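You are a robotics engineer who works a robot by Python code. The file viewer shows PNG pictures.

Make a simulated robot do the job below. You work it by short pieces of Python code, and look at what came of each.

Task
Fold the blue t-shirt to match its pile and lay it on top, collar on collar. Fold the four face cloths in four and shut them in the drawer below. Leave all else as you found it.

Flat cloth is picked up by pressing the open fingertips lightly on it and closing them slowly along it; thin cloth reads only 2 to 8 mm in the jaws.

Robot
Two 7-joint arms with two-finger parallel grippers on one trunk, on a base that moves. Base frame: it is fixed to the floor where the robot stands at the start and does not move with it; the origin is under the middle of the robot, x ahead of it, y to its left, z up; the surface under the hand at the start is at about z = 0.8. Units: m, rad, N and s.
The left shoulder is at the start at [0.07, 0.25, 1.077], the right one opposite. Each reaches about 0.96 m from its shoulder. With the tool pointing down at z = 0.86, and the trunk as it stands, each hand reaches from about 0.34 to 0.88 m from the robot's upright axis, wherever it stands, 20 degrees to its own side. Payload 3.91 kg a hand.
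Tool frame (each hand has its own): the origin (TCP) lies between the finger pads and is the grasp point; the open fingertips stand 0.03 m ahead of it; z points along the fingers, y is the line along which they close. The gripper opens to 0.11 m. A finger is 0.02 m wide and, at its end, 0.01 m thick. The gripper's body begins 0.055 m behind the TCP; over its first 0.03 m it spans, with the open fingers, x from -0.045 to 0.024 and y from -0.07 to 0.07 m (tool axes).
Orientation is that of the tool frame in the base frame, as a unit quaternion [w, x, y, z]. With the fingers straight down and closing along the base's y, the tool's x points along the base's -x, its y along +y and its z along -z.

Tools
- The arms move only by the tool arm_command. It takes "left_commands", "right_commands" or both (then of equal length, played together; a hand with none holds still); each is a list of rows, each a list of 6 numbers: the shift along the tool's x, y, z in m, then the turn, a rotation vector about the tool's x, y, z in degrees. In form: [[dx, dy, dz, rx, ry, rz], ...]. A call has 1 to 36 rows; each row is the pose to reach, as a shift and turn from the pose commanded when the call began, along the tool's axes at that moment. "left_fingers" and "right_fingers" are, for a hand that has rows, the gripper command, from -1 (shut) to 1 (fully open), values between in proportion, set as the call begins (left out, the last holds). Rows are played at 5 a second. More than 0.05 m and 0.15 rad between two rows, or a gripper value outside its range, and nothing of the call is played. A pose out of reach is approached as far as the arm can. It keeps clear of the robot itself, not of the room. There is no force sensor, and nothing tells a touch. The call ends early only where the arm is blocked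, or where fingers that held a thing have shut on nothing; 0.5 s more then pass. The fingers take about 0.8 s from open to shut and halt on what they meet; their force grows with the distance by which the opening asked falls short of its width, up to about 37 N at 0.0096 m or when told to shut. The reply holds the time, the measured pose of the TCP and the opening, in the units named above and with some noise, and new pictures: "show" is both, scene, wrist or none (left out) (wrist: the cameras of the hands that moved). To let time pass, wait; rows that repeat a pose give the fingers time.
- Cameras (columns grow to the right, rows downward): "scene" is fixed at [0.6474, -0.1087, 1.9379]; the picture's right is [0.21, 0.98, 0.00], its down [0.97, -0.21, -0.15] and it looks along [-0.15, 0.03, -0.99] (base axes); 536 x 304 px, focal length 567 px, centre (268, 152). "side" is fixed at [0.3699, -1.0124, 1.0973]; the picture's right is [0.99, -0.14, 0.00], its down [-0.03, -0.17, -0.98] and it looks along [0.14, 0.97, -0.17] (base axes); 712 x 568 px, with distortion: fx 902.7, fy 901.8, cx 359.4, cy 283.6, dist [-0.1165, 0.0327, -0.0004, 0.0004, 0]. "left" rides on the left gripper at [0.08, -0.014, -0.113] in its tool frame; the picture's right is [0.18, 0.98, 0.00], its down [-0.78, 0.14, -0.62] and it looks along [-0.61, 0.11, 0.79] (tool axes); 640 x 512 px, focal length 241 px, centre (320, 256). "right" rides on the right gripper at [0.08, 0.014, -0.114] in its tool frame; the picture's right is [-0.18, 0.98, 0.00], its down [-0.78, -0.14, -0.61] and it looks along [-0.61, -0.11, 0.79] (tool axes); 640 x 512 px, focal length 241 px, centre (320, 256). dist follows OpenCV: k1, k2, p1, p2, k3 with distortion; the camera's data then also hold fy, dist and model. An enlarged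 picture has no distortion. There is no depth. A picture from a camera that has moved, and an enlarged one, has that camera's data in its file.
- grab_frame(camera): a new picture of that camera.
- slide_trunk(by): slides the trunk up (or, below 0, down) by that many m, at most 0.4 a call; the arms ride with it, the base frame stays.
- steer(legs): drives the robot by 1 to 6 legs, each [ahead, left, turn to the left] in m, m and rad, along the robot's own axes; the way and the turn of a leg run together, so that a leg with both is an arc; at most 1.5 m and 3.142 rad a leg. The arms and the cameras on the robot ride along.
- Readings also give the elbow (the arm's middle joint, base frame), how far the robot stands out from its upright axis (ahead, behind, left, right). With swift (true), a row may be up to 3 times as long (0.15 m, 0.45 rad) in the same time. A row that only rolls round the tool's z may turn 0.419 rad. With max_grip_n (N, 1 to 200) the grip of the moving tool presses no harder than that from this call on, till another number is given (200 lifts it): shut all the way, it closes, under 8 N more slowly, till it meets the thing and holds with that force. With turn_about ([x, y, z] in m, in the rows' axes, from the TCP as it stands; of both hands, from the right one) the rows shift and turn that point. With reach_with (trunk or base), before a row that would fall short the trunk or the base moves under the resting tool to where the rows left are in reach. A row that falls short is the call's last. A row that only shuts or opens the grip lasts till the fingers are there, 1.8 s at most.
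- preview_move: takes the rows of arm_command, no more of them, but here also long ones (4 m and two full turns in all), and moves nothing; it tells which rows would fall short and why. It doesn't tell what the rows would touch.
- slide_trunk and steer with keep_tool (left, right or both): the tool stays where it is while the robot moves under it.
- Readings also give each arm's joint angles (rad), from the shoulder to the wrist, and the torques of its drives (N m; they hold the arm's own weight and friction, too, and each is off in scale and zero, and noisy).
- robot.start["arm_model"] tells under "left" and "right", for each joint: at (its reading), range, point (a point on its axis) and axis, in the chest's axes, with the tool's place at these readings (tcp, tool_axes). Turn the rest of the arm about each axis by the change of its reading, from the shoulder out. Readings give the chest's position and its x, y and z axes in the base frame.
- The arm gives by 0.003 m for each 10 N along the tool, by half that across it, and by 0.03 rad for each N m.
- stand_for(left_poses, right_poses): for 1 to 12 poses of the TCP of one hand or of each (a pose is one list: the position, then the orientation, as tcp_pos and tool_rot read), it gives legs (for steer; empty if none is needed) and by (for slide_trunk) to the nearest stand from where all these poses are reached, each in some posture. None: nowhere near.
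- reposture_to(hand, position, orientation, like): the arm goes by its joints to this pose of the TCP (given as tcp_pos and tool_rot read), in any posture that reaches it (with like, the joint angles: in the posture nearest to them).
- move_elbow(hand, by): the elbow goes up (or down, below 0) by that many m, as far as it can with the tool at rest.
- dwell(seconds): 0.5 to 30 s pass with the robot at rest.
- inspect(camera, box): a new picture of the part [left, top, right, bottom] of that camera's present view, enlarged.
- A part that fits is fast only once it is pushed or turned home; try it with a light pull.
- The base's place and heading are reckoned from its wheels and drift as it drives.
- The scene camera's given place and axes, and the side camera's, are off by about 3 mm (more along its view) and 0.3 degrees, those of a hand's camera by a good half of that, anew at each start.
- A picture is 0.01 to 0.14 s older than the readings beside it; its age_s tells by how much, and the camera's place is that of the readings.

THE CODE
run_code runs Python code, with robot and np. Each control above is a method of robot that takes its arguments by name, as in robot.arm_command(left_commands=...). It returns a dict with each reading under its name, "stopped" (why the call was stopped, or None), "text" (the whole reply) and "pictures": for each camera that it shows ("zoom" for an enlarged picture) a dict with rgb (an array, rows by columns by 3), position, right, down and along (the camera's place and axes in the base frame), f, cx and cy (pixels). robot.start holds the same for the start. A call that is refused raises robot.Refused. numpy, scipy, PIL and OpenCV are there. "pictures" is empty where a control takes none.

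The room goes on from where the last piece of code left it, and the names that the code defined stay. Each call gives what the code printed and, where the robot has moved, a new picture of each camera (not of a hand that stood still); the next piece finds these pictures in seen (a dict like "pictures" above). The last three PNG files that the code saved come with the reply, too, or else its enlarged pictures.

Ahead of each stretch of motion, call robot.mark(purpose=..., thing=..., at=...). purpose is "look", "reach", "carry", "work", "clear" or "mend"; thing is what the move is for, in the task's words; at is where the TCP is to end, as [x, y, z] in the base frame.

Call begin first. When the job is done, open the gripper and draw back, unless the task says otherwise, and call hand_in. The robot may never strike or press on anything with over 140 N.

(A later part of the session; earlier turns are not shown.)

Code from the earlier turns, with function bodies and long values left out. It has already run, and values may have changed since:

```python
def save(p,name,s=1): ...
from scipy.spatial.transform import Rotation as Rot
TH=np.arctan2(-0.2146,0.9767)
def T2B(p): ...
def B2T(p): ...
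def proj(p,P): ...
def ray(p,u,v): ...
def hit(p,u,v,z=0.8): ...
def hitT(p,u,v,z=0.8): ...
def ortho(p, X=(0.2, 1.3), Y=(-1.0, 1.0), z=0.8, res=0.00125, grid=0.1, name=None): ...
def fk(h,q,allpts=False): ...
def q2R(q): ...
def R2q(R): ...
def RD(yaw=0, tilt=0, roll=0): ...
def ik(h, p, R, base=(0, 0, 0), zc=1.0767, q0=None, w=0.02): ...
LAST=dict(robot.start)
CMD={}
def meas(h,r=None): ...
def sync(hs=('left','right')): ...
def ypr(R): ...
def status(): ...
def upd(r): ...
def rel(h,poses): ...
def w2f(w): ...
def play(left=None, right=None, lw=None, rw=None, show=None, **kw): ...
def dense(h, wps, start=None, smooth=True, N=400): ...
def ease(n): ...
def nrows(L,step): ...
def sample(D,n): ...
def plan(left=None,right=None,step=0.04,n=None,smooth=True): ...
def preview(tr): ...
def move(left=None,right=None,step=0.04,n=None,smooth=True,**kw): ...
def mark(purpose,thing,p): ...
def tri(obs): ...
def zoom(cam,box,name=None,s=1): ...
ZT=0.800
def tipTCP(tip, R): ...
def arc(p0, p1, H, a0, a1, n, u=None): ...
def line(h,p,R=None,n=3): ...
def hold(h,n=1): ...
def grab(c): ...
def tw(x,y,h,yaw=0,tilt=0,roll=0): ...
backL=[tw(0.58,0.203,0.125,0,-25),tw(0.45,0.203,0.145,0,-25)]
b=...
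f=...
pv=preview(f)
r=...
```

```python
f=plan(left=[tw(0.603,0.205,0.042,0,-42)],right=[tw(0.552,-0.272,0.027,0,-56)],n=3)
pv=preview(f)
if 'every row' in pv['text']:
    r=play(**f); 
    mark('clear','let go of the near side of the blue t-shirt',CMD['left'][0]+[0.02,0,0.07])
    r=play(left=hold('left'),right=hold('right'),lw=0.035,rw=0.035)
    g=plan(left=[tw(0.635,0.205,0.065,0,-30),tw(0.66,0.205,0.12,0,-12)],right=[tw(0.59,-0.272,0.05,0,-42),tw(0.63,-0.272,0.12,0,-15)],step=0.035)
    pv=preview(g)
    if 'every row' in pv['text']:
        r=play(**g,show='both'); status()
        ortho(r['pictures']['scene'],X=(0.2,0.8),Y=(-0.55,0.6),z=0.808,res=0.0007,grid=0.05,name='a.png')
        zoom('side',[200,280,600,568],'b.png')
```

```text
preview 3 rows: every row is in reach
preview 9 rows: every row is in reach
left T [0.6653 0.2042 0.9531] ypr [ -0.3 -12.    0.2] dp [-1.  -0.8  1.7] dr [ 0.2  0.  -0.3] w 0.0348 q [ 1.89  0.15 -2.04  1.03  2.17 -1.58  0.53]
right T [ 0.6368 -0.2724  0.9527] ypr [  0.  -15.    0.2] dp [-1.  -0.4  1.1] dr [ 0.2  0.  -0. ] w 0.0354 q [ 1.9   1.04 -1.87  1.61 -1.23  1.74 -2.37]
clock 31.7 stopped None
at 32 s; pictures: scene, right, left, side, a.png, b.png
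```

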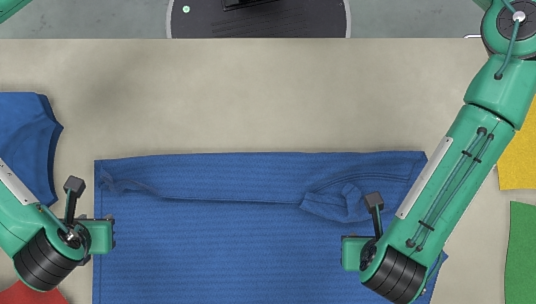

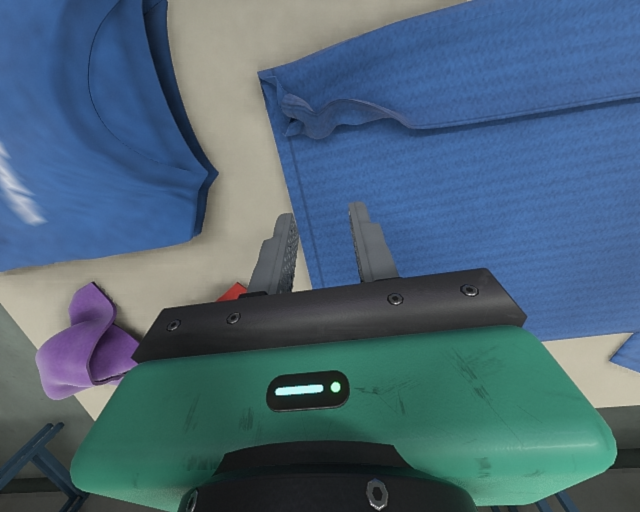

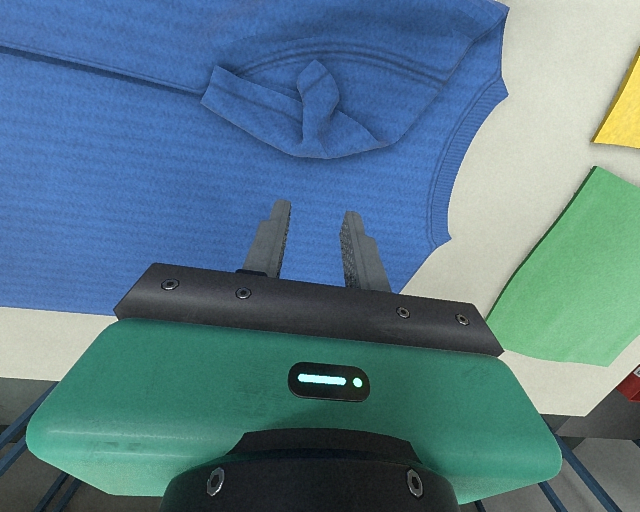

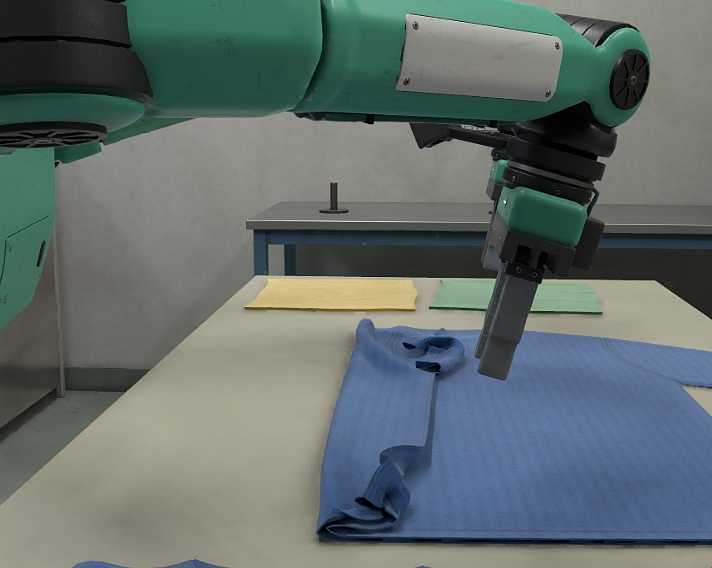

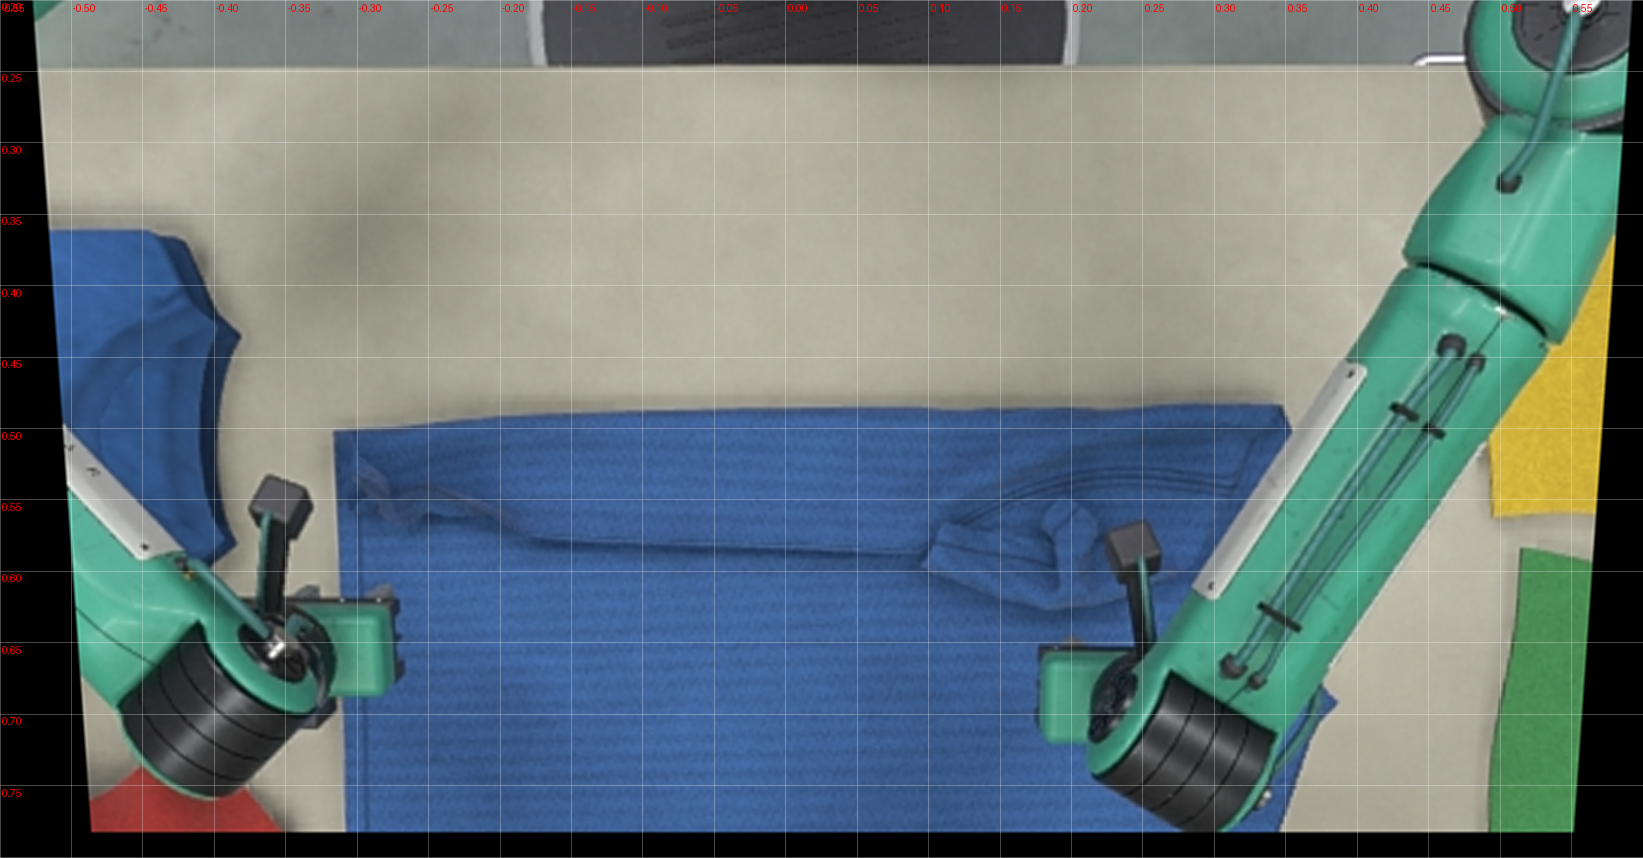

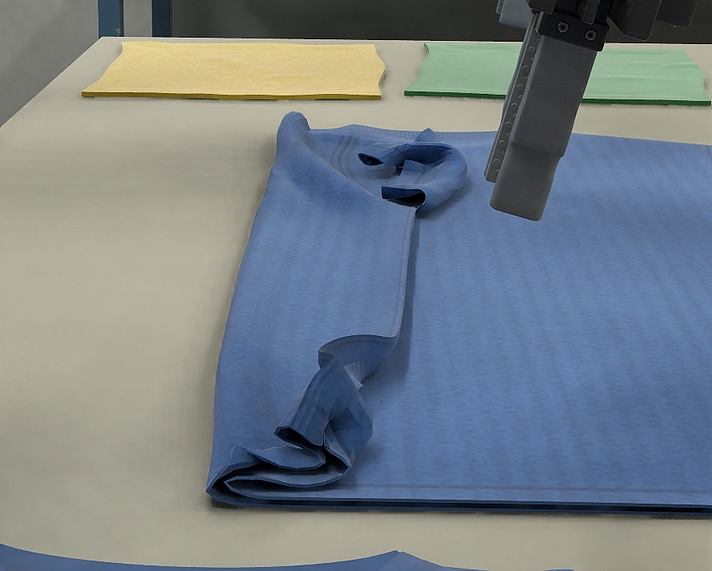

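```python
za=zoom('left',[180,0,480,240],'a.png',1.5); zb=zoom('side',[340,300,490,420],'b.png',1.5); zc=zoom('scene',[280,140,440,230],'c.png',2)
```

```text
at 32 s; pictures: a.png, b.png, c.png
```

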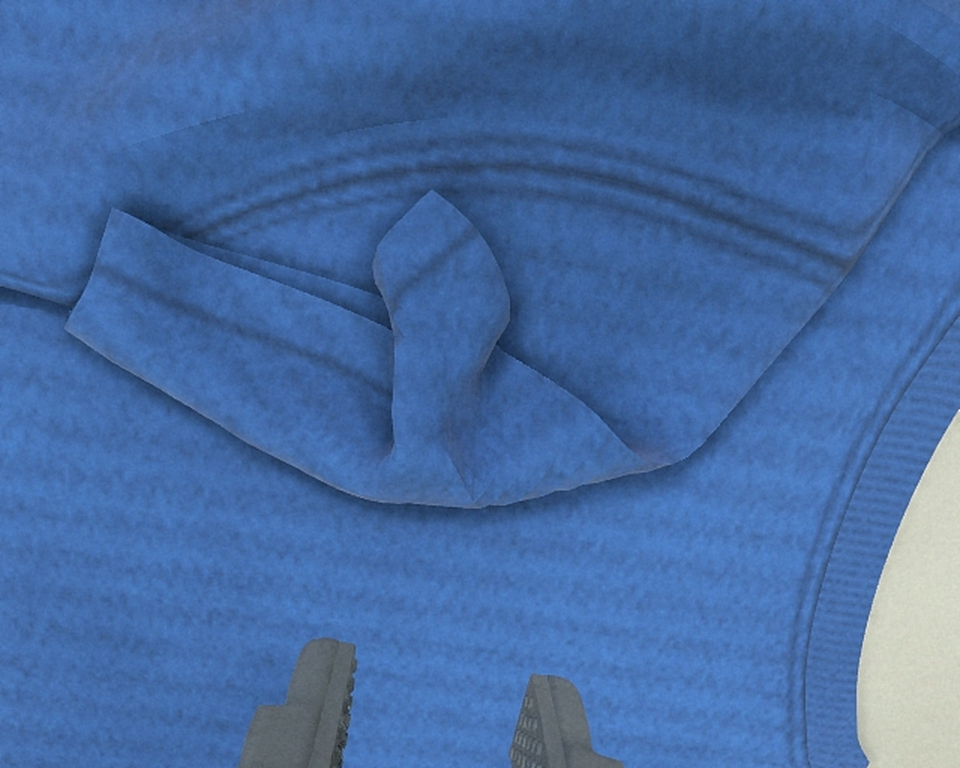

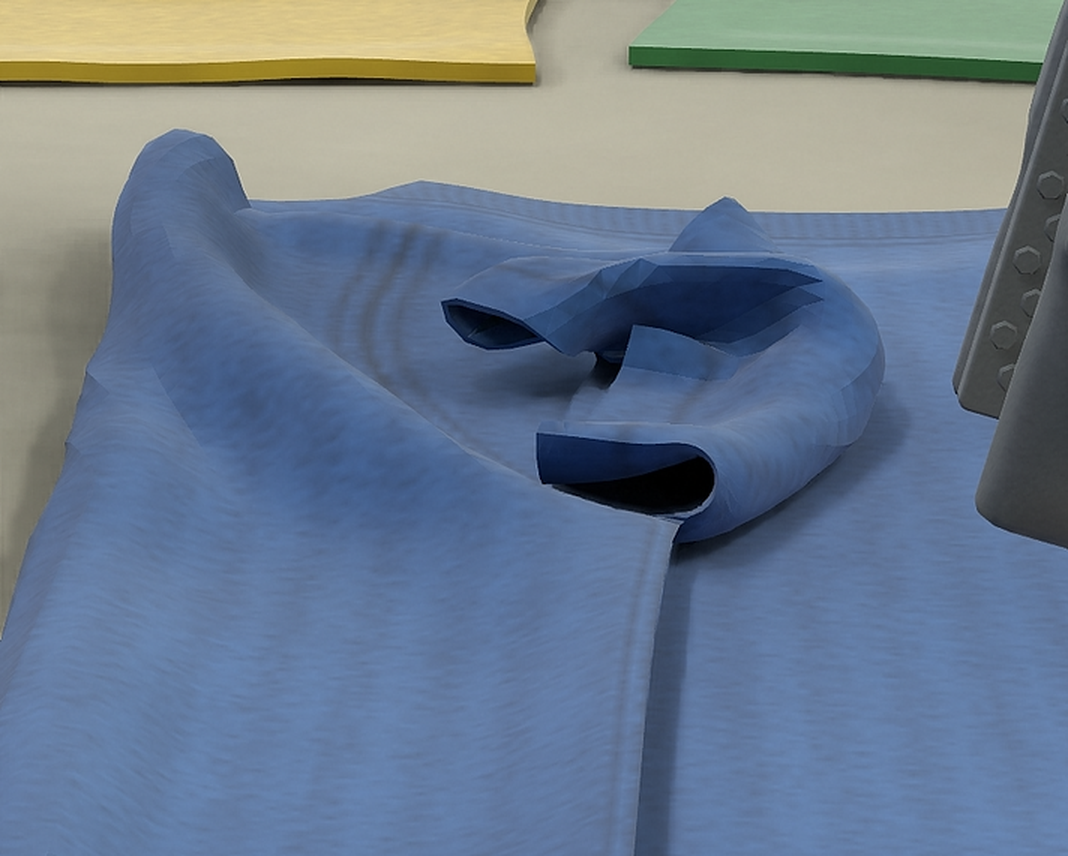

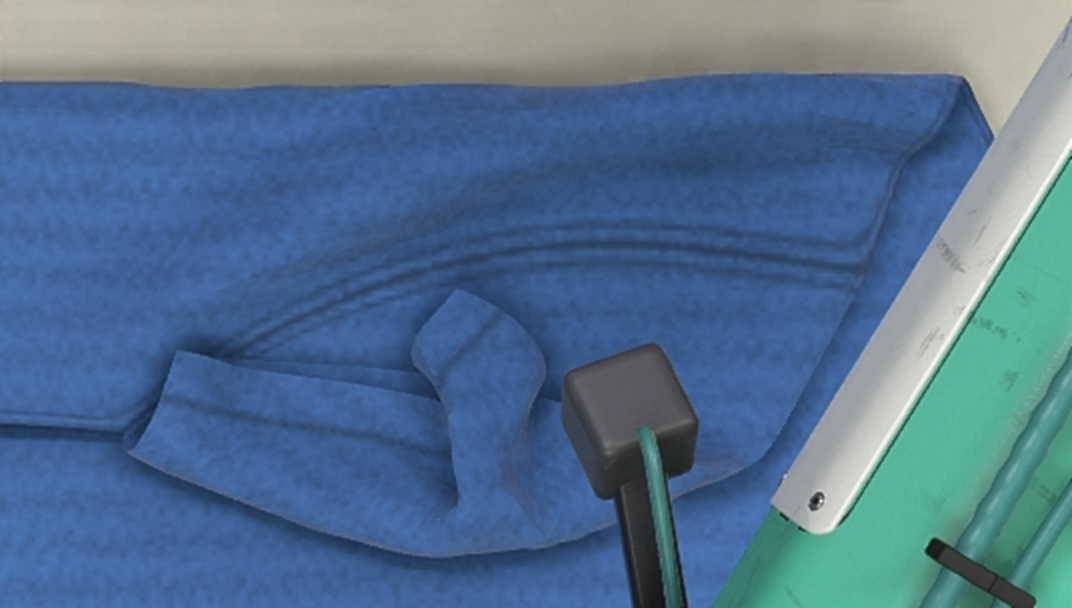

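```python
print('tip',tri([(zb,443/1.5,302/1.5),(zc,458/2,290/2),(za,432/1.5,190/1.5)]))
print('cuff corner',tri([(zb,537/1.5,433/1.5),(zc,177/2,350/2),(za,113/1.5,208/1.5)]))
print('seam end',tri([(zb,410/1.5,228/1.5),(zc,862/2,268/2),(za,845/1.5,268/1.5)]))
print('armpit',tri([(zb,675/1.5,522/1.5),(zc,128/2,430/2),(za,72/1.5,305/1.5)]))
sL=plan(left=[tw(0.575,0.185,0.075,0,-8),tw(0.538,0.18,0.035,0,-5),tw(0.54,0.18,0.017,0,-5)],right=[tw(0.55,-0.27,0.07,0,-10),tw(0.515,-0.268,0.035,0,-5),tw(0.513,-0.268,0.017,0,-5)],step=0.035)
sv=dict(CMD)
CMD['left']=sL['left'][-1]; CMD['right']=sL['right'][-1]
sw=plan(left=[tw(0.59,0.18,0.015,0,-5),tw(0.66,0.185,0.013,0,-5),tw(0.725,0.19,0.014,0,-5),tw(0.745,0.19,0.06,0,-3)],right=[tw(0.545,-0.268,0.015,0,-5),tw(0.58,-0.268,0.013,0,-5),tw(0.615,-0.268,0.014,0,-5),tw(0.64,-0.268,0.06,0,-3)],step=0.022)
CMD.update(sv)
preview({h:sL[h]+sw[h] for h in sL})
```

```text
tip (array([0.5515, 0.1881, 0.8286]), [0.002, 0.003, 0.0021])
cuff corner (array([0.5692, 0.1063, 0.8271]), [0.0018, 0.0028, 0.0016])
seam end (array([0.5431, 0.3104, 0.8122]), [0.0011, 0.003, 0.0029])
armpit (array([0.5919, 0.0918, 0.8169]), [0.0018, 0.0031, 0.0022])
preview 21 rows: every row is in reach
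at 32 s; pictures: scene, side
```

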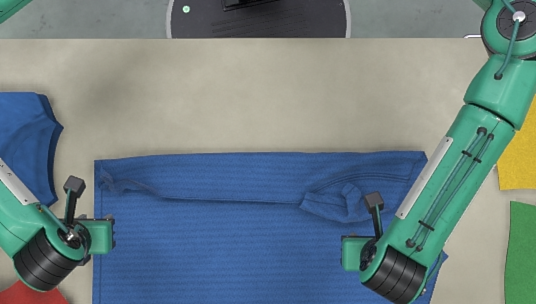

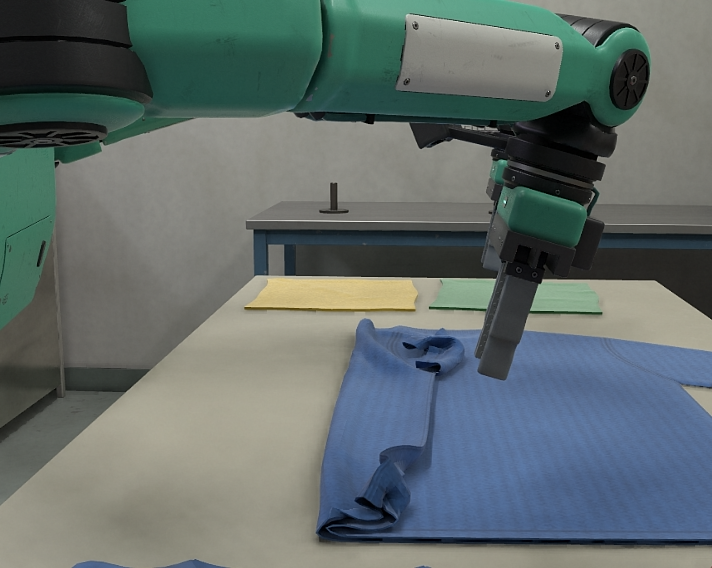

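```python
sL=plan(left=[tw(0.59,0.192,0.075,0,-8),tw(0.553,0.19,0.04,0,-5),tw(0.553,0.19,0.0135,0,-5)],right=[tw(0.55,-0.27,0.07,0,-10),tw(0.51,-0.268,0.038,0,-5),tw(0.508,-0.268,0.015,0,-5)],step=0.04)
sv=dict(CMD)
CMD['left']=sL['left'][-1]; CMD['right']=sL['right'][-1]
sw=plan(left=[tw(0.60,0.19,0.0125,0,-5),tw(0.66,0.19,0.0115,0,-5),tw(0.72,0.19,0.0115,0,-5),tw(0.745,0.19,0.07,0,-3)],right=[tw(0.545,-0.268,0.0135,0,-5),tw(0.58,-0.268,0.012,0,-5),tw(0.615,-0.268,0.012,0,-5),tw(0.65,-0.268,0.07,0,-3)],step=0.022)
CMD.update(sv)
mark('work','stroke the cuff and hem corner of the blue t-shirt flat',sw['left'][-1][0])
r=play(**{h:sL[h]+sw[h] for h in sL},lw=0.046,rw=0.035,show='both'); status()
ortho(r['pictures']['scene'],X=(0.4,0.8),Y=(-0.45,0.5),z=0.808,res=0.0007,grid=0.05,name='a.png')
zoom('side',[280,280,560,568],'b.png')
```

```text
left T [0.7459 0.1896 0.9013] ypr [-0.2 -3.3 -0. ] dp [-0.7 -0.4  0.8] dr [-0.   0.3 -0.2] w 0.0458 q [ 1.75 -0.02 -2.05  0.67  2.08 -1.47  0.39]
right T [ 0.6505 -0.2681  0.9012] ypr [-0.1 -2.9 -0.1] dp [-1.1 -0.1  0.7] dr [-0.1 -0.1 -0.1] w 0.0354 q [ 1.86  1.08 -1.91  1.72 -1.42  1.5  -2.32]
clock 36.3 stopped None
at 36 s; pictures: scene, right, left, side, a.png, b.png
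```

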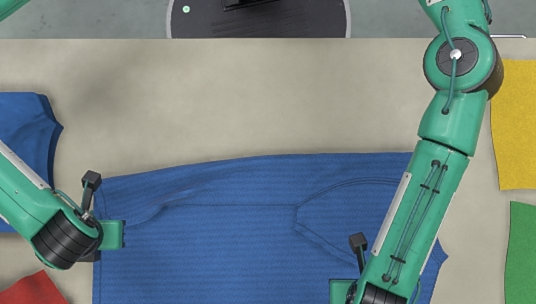

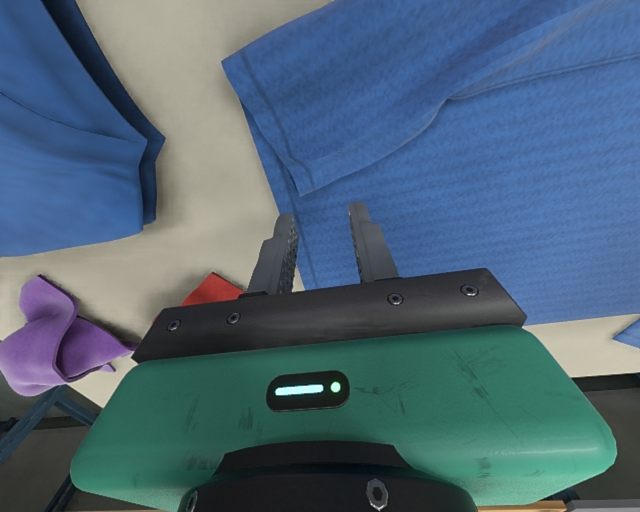

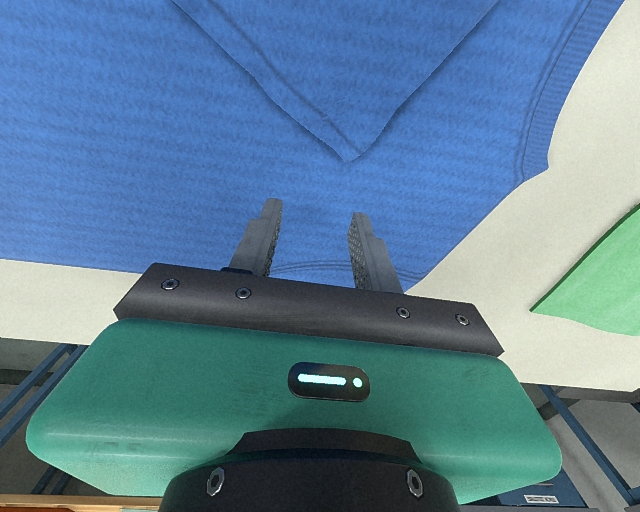

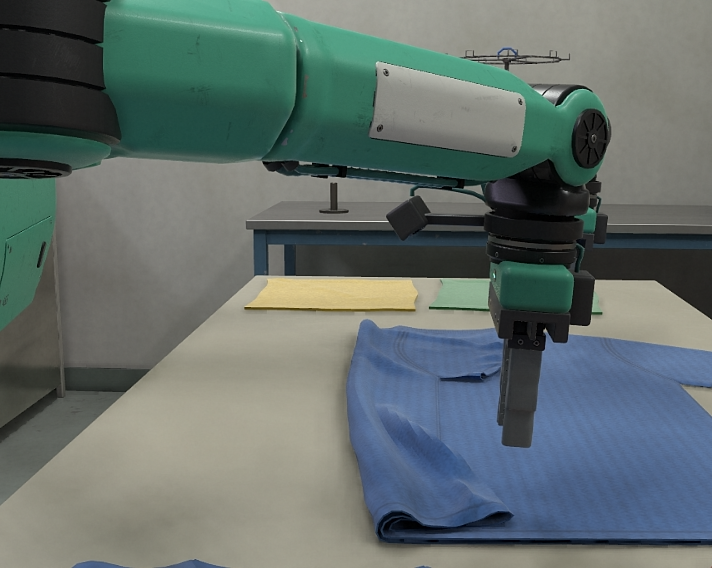

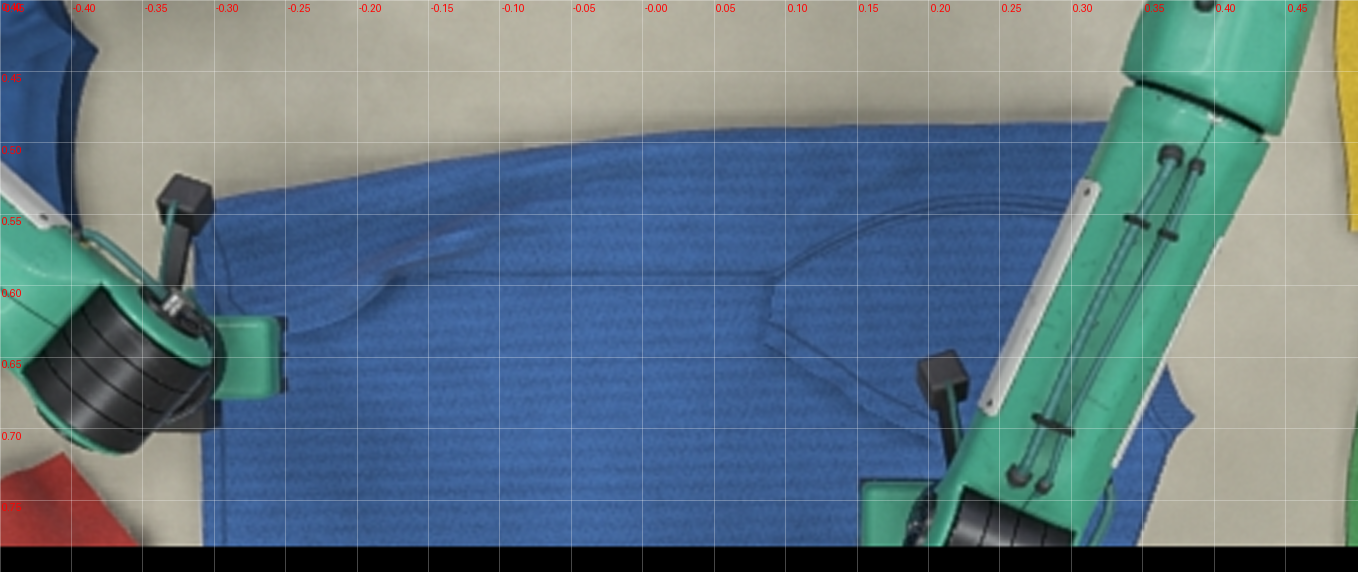

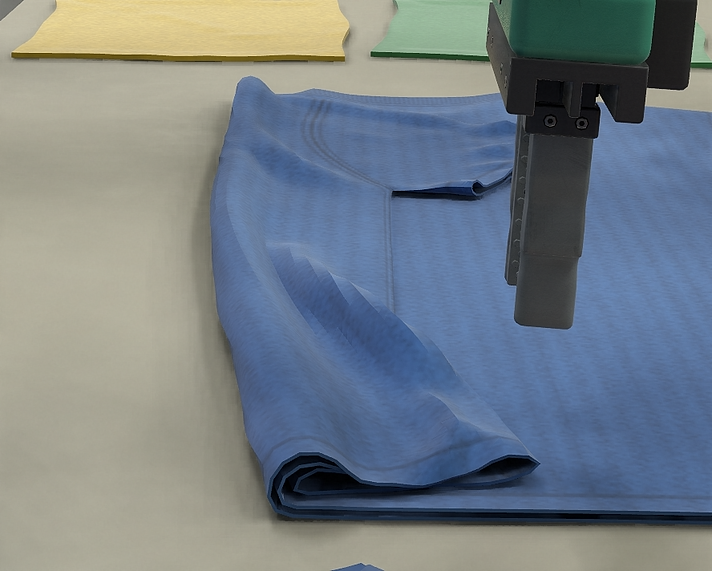

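```python
zb=zoom('side',[365,450,525,560],'a.png',1.5); za=zoom('right',[200,0,520,256],'b.png',1.5)
ortho(seen['right'],X=(0.5,0.75),Y=(-0.4,0.0),z=0.812,res=0.0004,grid=0.02,name='c.png')
```

```text
at 36 s; pictures: a.png, b.png, c.png
```

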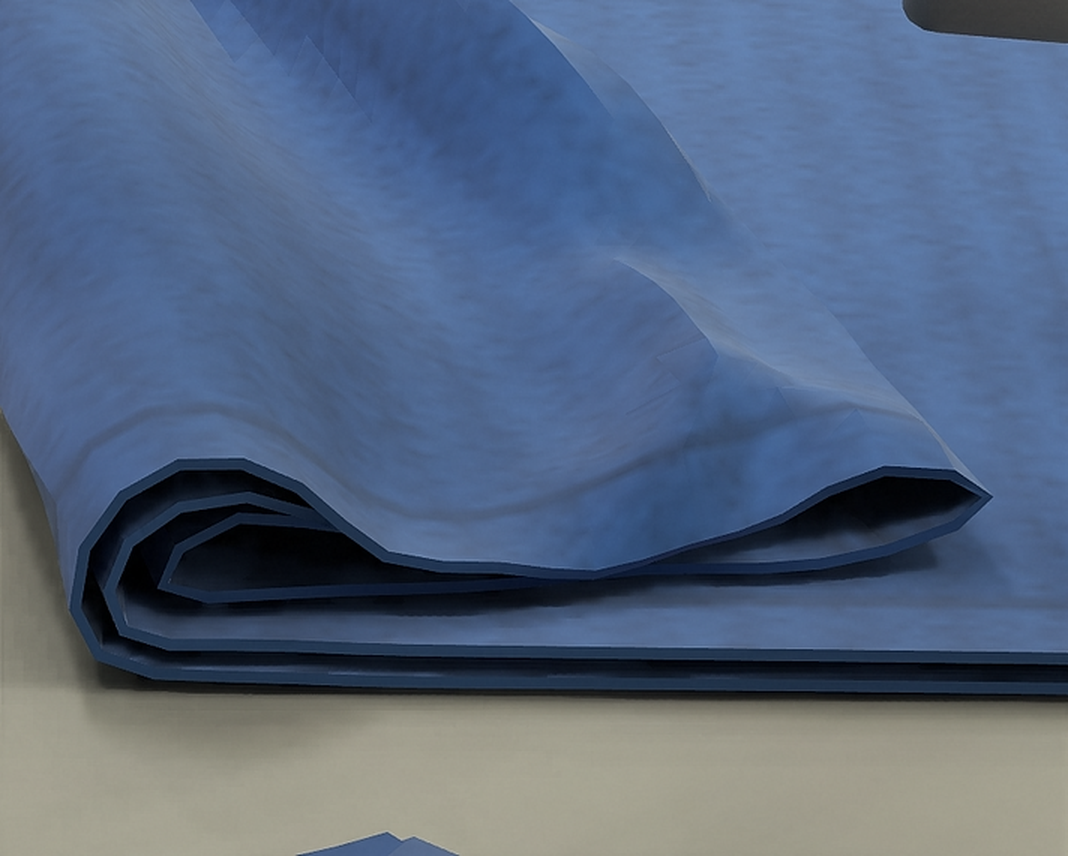

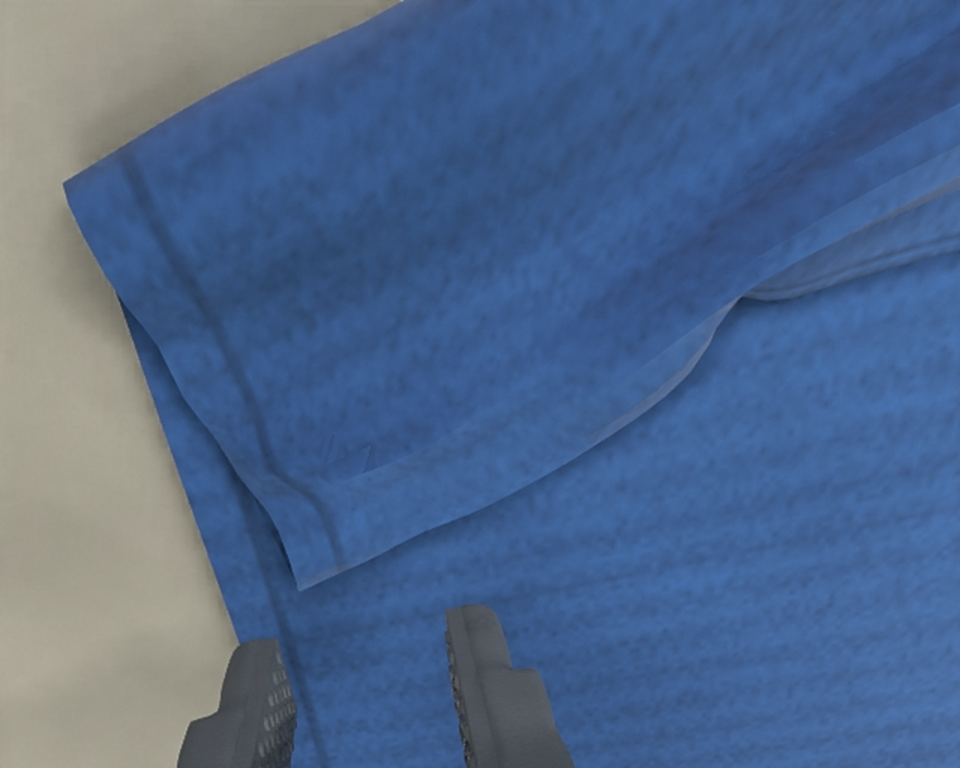

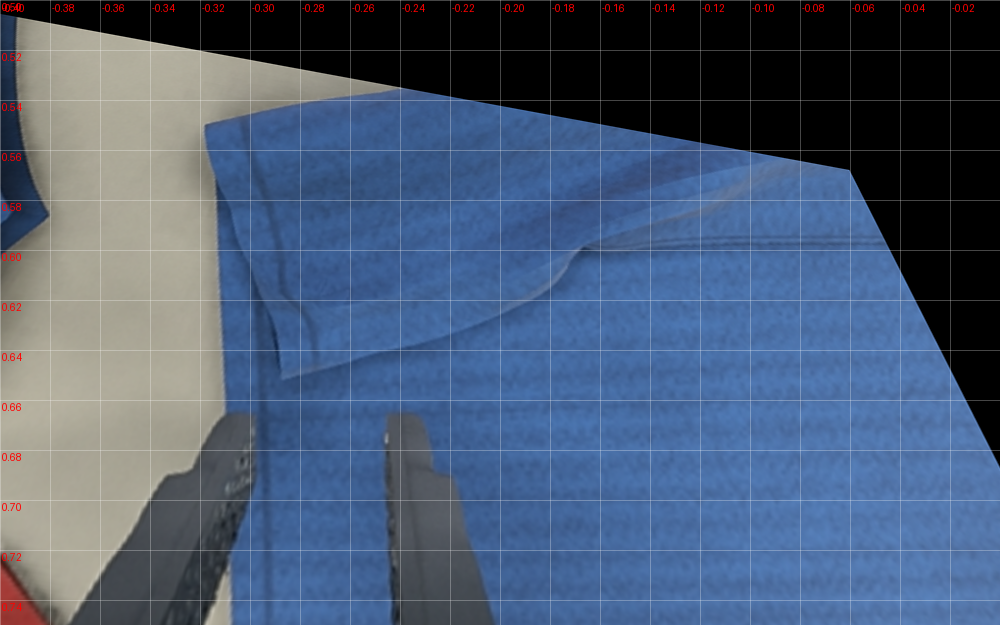

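```python
def base():
    x,y,h=LAST['robot x, y, heading']; p=B2T([x,y,0]); return np.array([p[0],p[1],np.degrees(h-TH)])
def leg_to(X,Y,H):
    # one leg (an arc if it turns) that ends at this stand in the table frame
    b=base(); a=np.radians(b[2]); d=np.array([X-b[0],Y-b[1]])
    d=np.array([[np.cos(a),np.sin(a)],[-np.sin(a),np.cos(a)]])@d
    t=np.radians(H-b[2])
    if abs(t)>1e-4:
        V=np.array([[np.sin(t),-(1-np.cos(t))],[1-np.cos(t),np.sin(t)]])/t; d=np.linalg.solve(V,d)
    return [float(d[0]),float(d[1]),float(t)]
def drive(X,Y,H,keep=None):
    a=dict(legs=[leg_to(X,Y,H)])
    if keep: a['keep_tool']=keep
    r=upd(robot.steer(**a)); sync(); print('base',base().round(4),r['stopped']); return r
def trunk(by,keep=None):
    a=dict(by=float(by))
    if keep: a['keep_tool']=keep
    r=upd(robot.slide_trunk(**a)); sync(); print('chest',LAST['chest position'],r['stopped']); return r
def RY(a): return Rot.from_euler('y',a,degrees=True).as_matrix()
def RX(a): return Rot.from_euler('x',a,degrees=True).as_matrix()
for b in [(0.15,0,-12)]:
    for h,p,R in [('left',(0.98,0.19,0.832),RY(4)@RD(58)),('right',(0.88,-0.28,0.832),RY(5)@RD(-90))]:
        q,e,er,pts=ik(h,p,R,b,zc=1.107,q0=np.array(LAST[h+'_joint angles'])); print(h,q.round(2),round(e,4),round(er,3),pts[3].round(2))
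for b in [(0.02,0,-12)]:
    for h,p,R in [('left',(0.54,0.19,0.87),RY(-45)@RD(58)),('right',(0.66,-0.28,0.86),RY(-45)@RD(-90))]:
        q,e,er,pts=ik(h,p,R,b,zc=1.107,q0=np.array(LAST[h+'_joint angles'])); print(h,q.round(2),round(e,4),round(er,3),pts[3].round(2))
print(base(),leg_to(0.15,0,-12))
```

```text
left [ 1.67  0.44 -2.25  0.74  2.15 -1.3   1.39] 0.0 0.0 [0.66 0.31 1.13]
right [ 1.55  0.13 -1.89  0.68 -1.3   1.44 -1.26] 0.0 0.0 [ 0.55 -0.37  1.09]
left [ 1.37  1.19 -1.76  2.47  0.44 -1.43  2.67] 0.0 0.0 [0.37 0.55 1.07]
right [ 1.23  0.69 -1.43  1.81 -2.5   1.1  -0.5 ] 0.0 0.0 [ 0.28 -0.56  1.01]
[ 0.002   0.0036 12.3348] [0.14913540325239394, -0.004070183162120972, -0.4247222140998251]
at 36 s; pictures: none, as the robot has not moved
```

```python
mark('reach','the blue t-shirt: far cuff and hem corner',(0.98,0.19,0.832))
trunk(0.035)
r=drive(0.145,0.0,-12,keep='both'); status()
```

```text
chest [0.0053, -0.0018, 1.1112] None
base [  0.1417  -0.004  -12.0159] None
left T [0.7406 0.1919 0.9366] ypr [ 0.1 -2.9 -0.1] dp [0. 0. 0.] dr [0. 0. 0.] w 0.0458 q [ 2.15  0.9  -2.3   1.88  1.89 -1.26  0.99]
right T [ 0.6472 -0.2658  0.9366] ypr [-0.  -3.   0.1] dp [0. 0. 0.] dr [0. 0. 0.] w 0.0354 q [ 1.81  0.65 -1.84  1.85 -1.38  1.44 -2.2 ]
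clock 41.5 stopped None
at 42 s; pictures: scene, right, left, side
```

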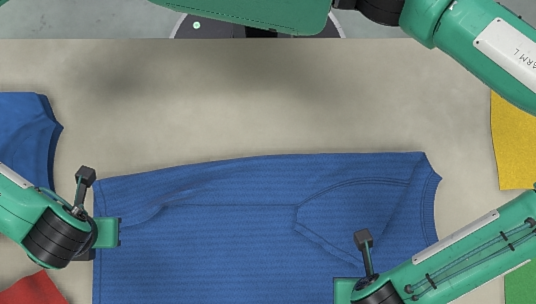

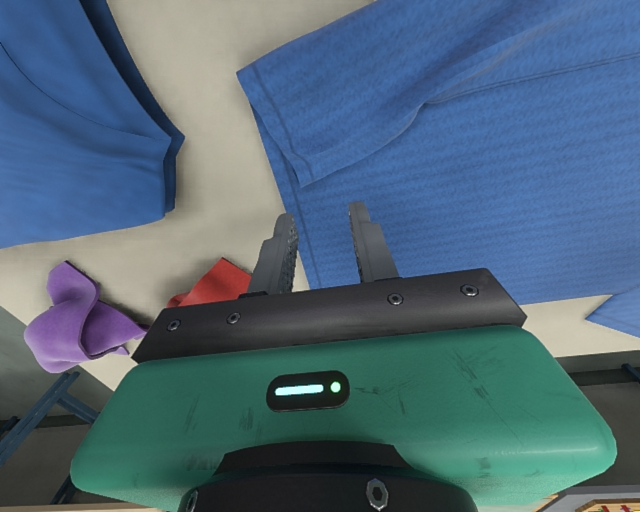

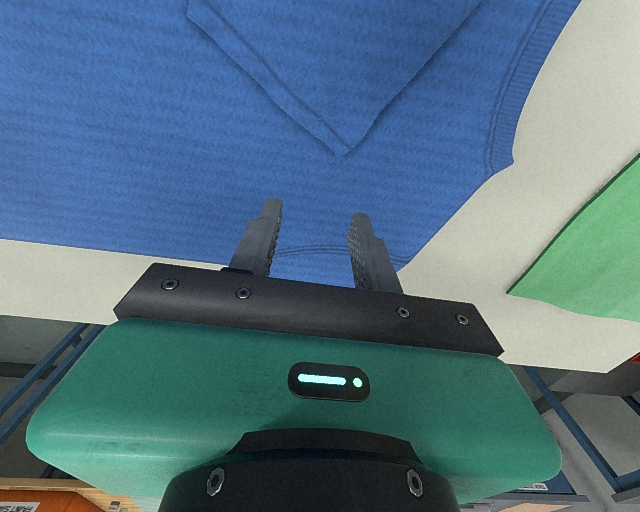

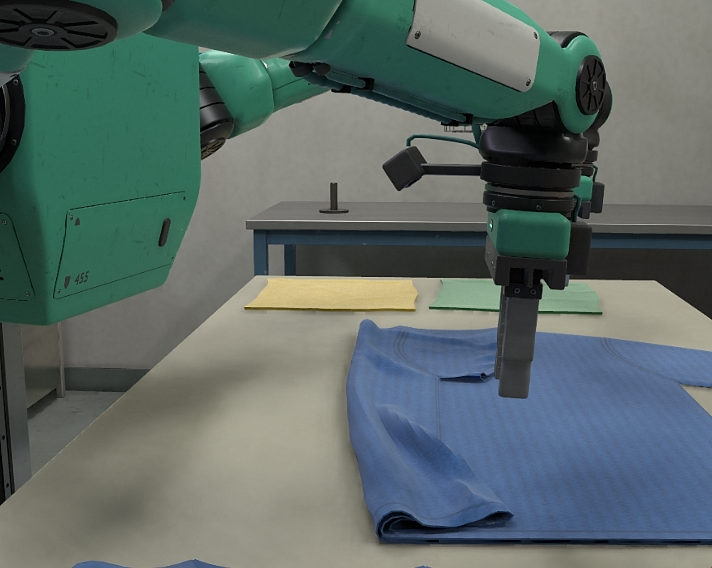

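```python
def tp(x,y,h,R):
    # pose with the middle of the fingertips at (x,y) and h above the table
    return (np.array([x,y,ZT+h])-0.03*R[:,2],R)
RL=RD(58)@RX(0); 
def lean(R,dirv,deg):
    # lean the top of the hand toward the horizontal direction dirv by deg (fingers then point away from it)
    d=np.array([dirv[0],dirv[1],0.]); d/=np.linalg.norm(d); ax=np.cross([0,0,1.],d)
    return Rot.from_rotvec(ax*np.radians(deg)).as_matrix()@R
RL=lean(RD(58),(0.85,-0.53),5); RR=lean(RD(-90),(1,0),5)
f=plan(left=[tp(0.954,0.169,0.055,RL)],right=[tp(0.80,-0.275,0.10,RD(-60)),tp(0.868,-0.278,0.055,RR)],step=0.04)
pv=preview(f)
if 'every row' in pv['text']:
    r=play(**f,lw=0.035,rw=0.035,show='both'); status(); L3=r['pictures']
    ortho(L3['left'],X=(0.8,1.1),Y=(0.0,0.4),z=0.804,res=0.0004,grid=0.02,name='a.png')
    ortho(L3['right'],X=(0.65,1.0),Y=(-0.5,-0.15),z=0.804,res=0.0004,grid=0.02,name='b.png')
```

```text
preview 14 rows: every row is in reach
left T [0.9563 0.166  0.8851] ypr [58.   0.   4.8] dp [ 0.  -1.6  0.2] dr [-0.1 -0.2 -0. ] w 0.0348 q [ 1.77  0.48 -2.17  0.91  2.03 -1.37  1.53]
right T [ 0.871  -0.2778  0.8855] ypr [-90.    0.1  -5.1] dp [0.4 0.2 0.6] dr [-0.1  0.1 -0. ] w 0.0354 q [ 1.65  0.17 -1.9   0.79 -1.26  1.48 -1.2 ]
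clock 45.4 stopped None
at 45 s; pictures: scene, right, left, side, a.png, b.png
```

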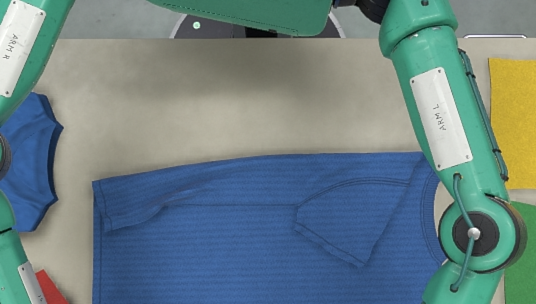

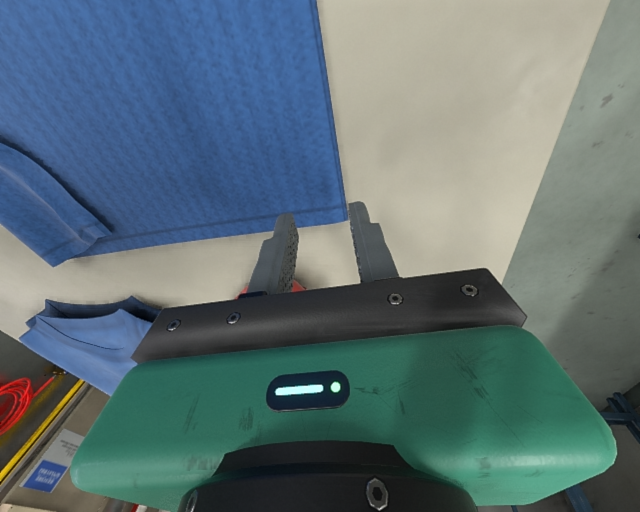

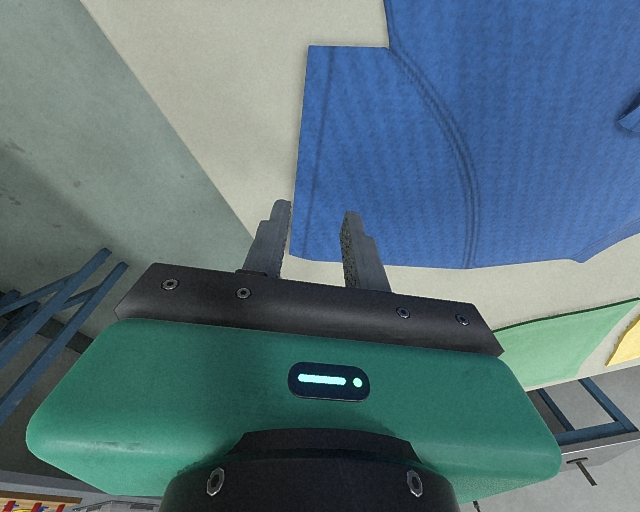

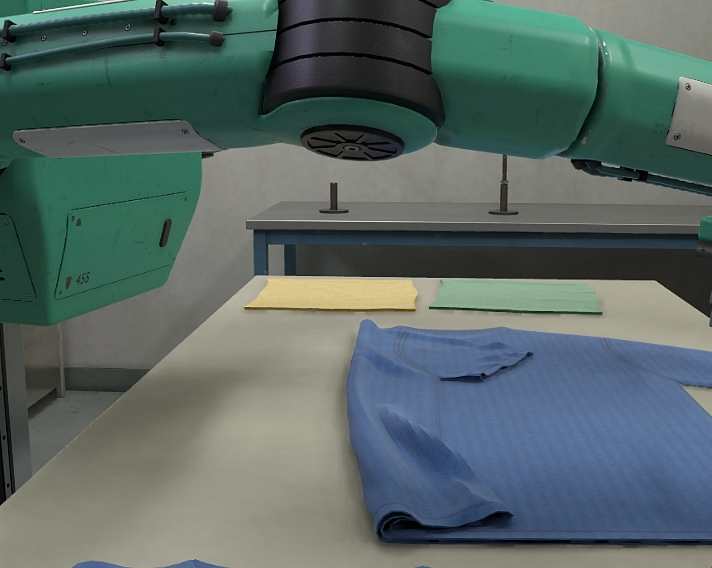

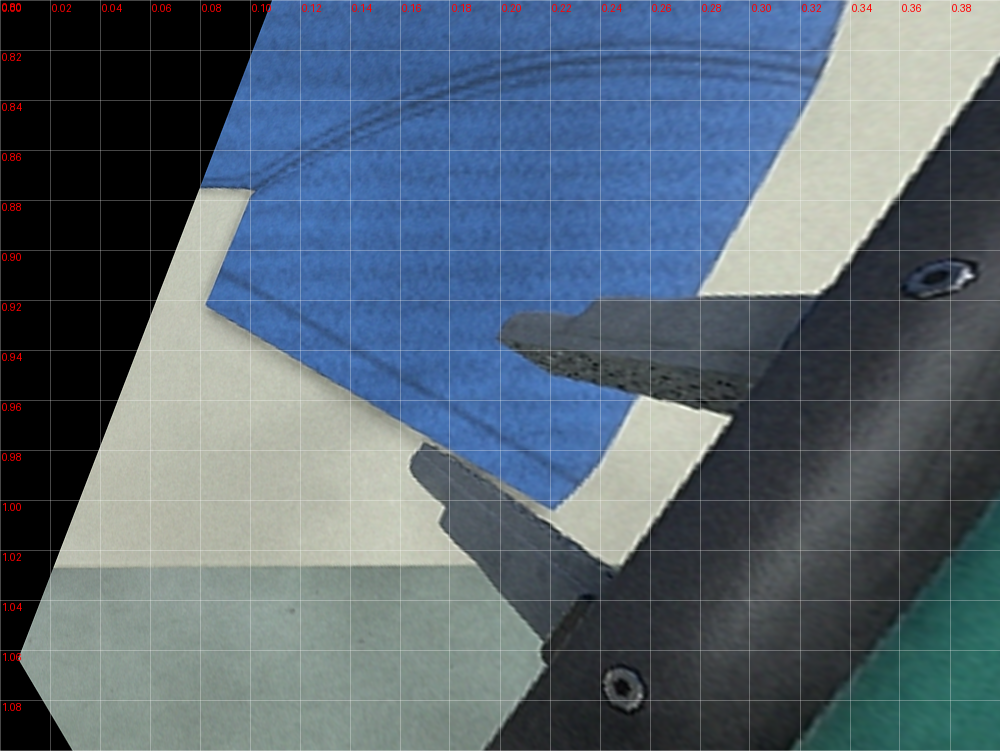

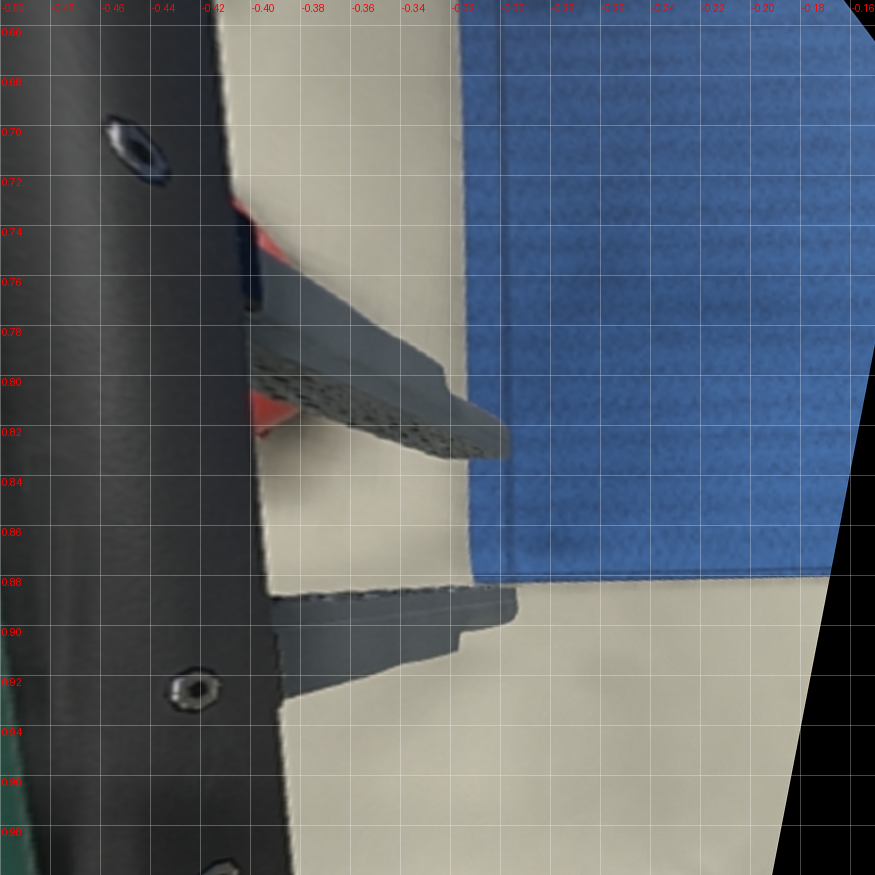

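```python
RL=lean(RD(59.5),(0.861,-0.508),5)
pL=tp(0.957,0.1705,-0.0005,RL); pR=tp(0.8685,-0.288,-0.0005,RR)
r=play(left=line('left',*pL,n=4),right=line('right',*pR,n=4)); status()
zoom('left',[230,130,410,274],'b.png'); zoom('right',[230,130,410,274],'c.png')
```

```text
left T [0.9587 0.1676 0.8364] ypr [59.5 -0.1  4.6] dp [-0.6 -1.5  7. ] dr [-0.3 -0.3 -0. ] w 0.0345 q [ 1.67  0.46 -2.15  0.85  2.   -1.32  1.53]
right T [ 0.8718 -0.2862  0.8377] ypr [-90.   -0.   -4.4] dp [0.7 1.8 8.3] dr [ 0.  -0.6 -0. ] w 0.0351 q [ 1.57  0.17 -1.91  0.74 -1.29  1.42 -1.23]
clock 46.5 stopped None
at 47 s; pictures: scene, right, left, side, b.png, c.png
```

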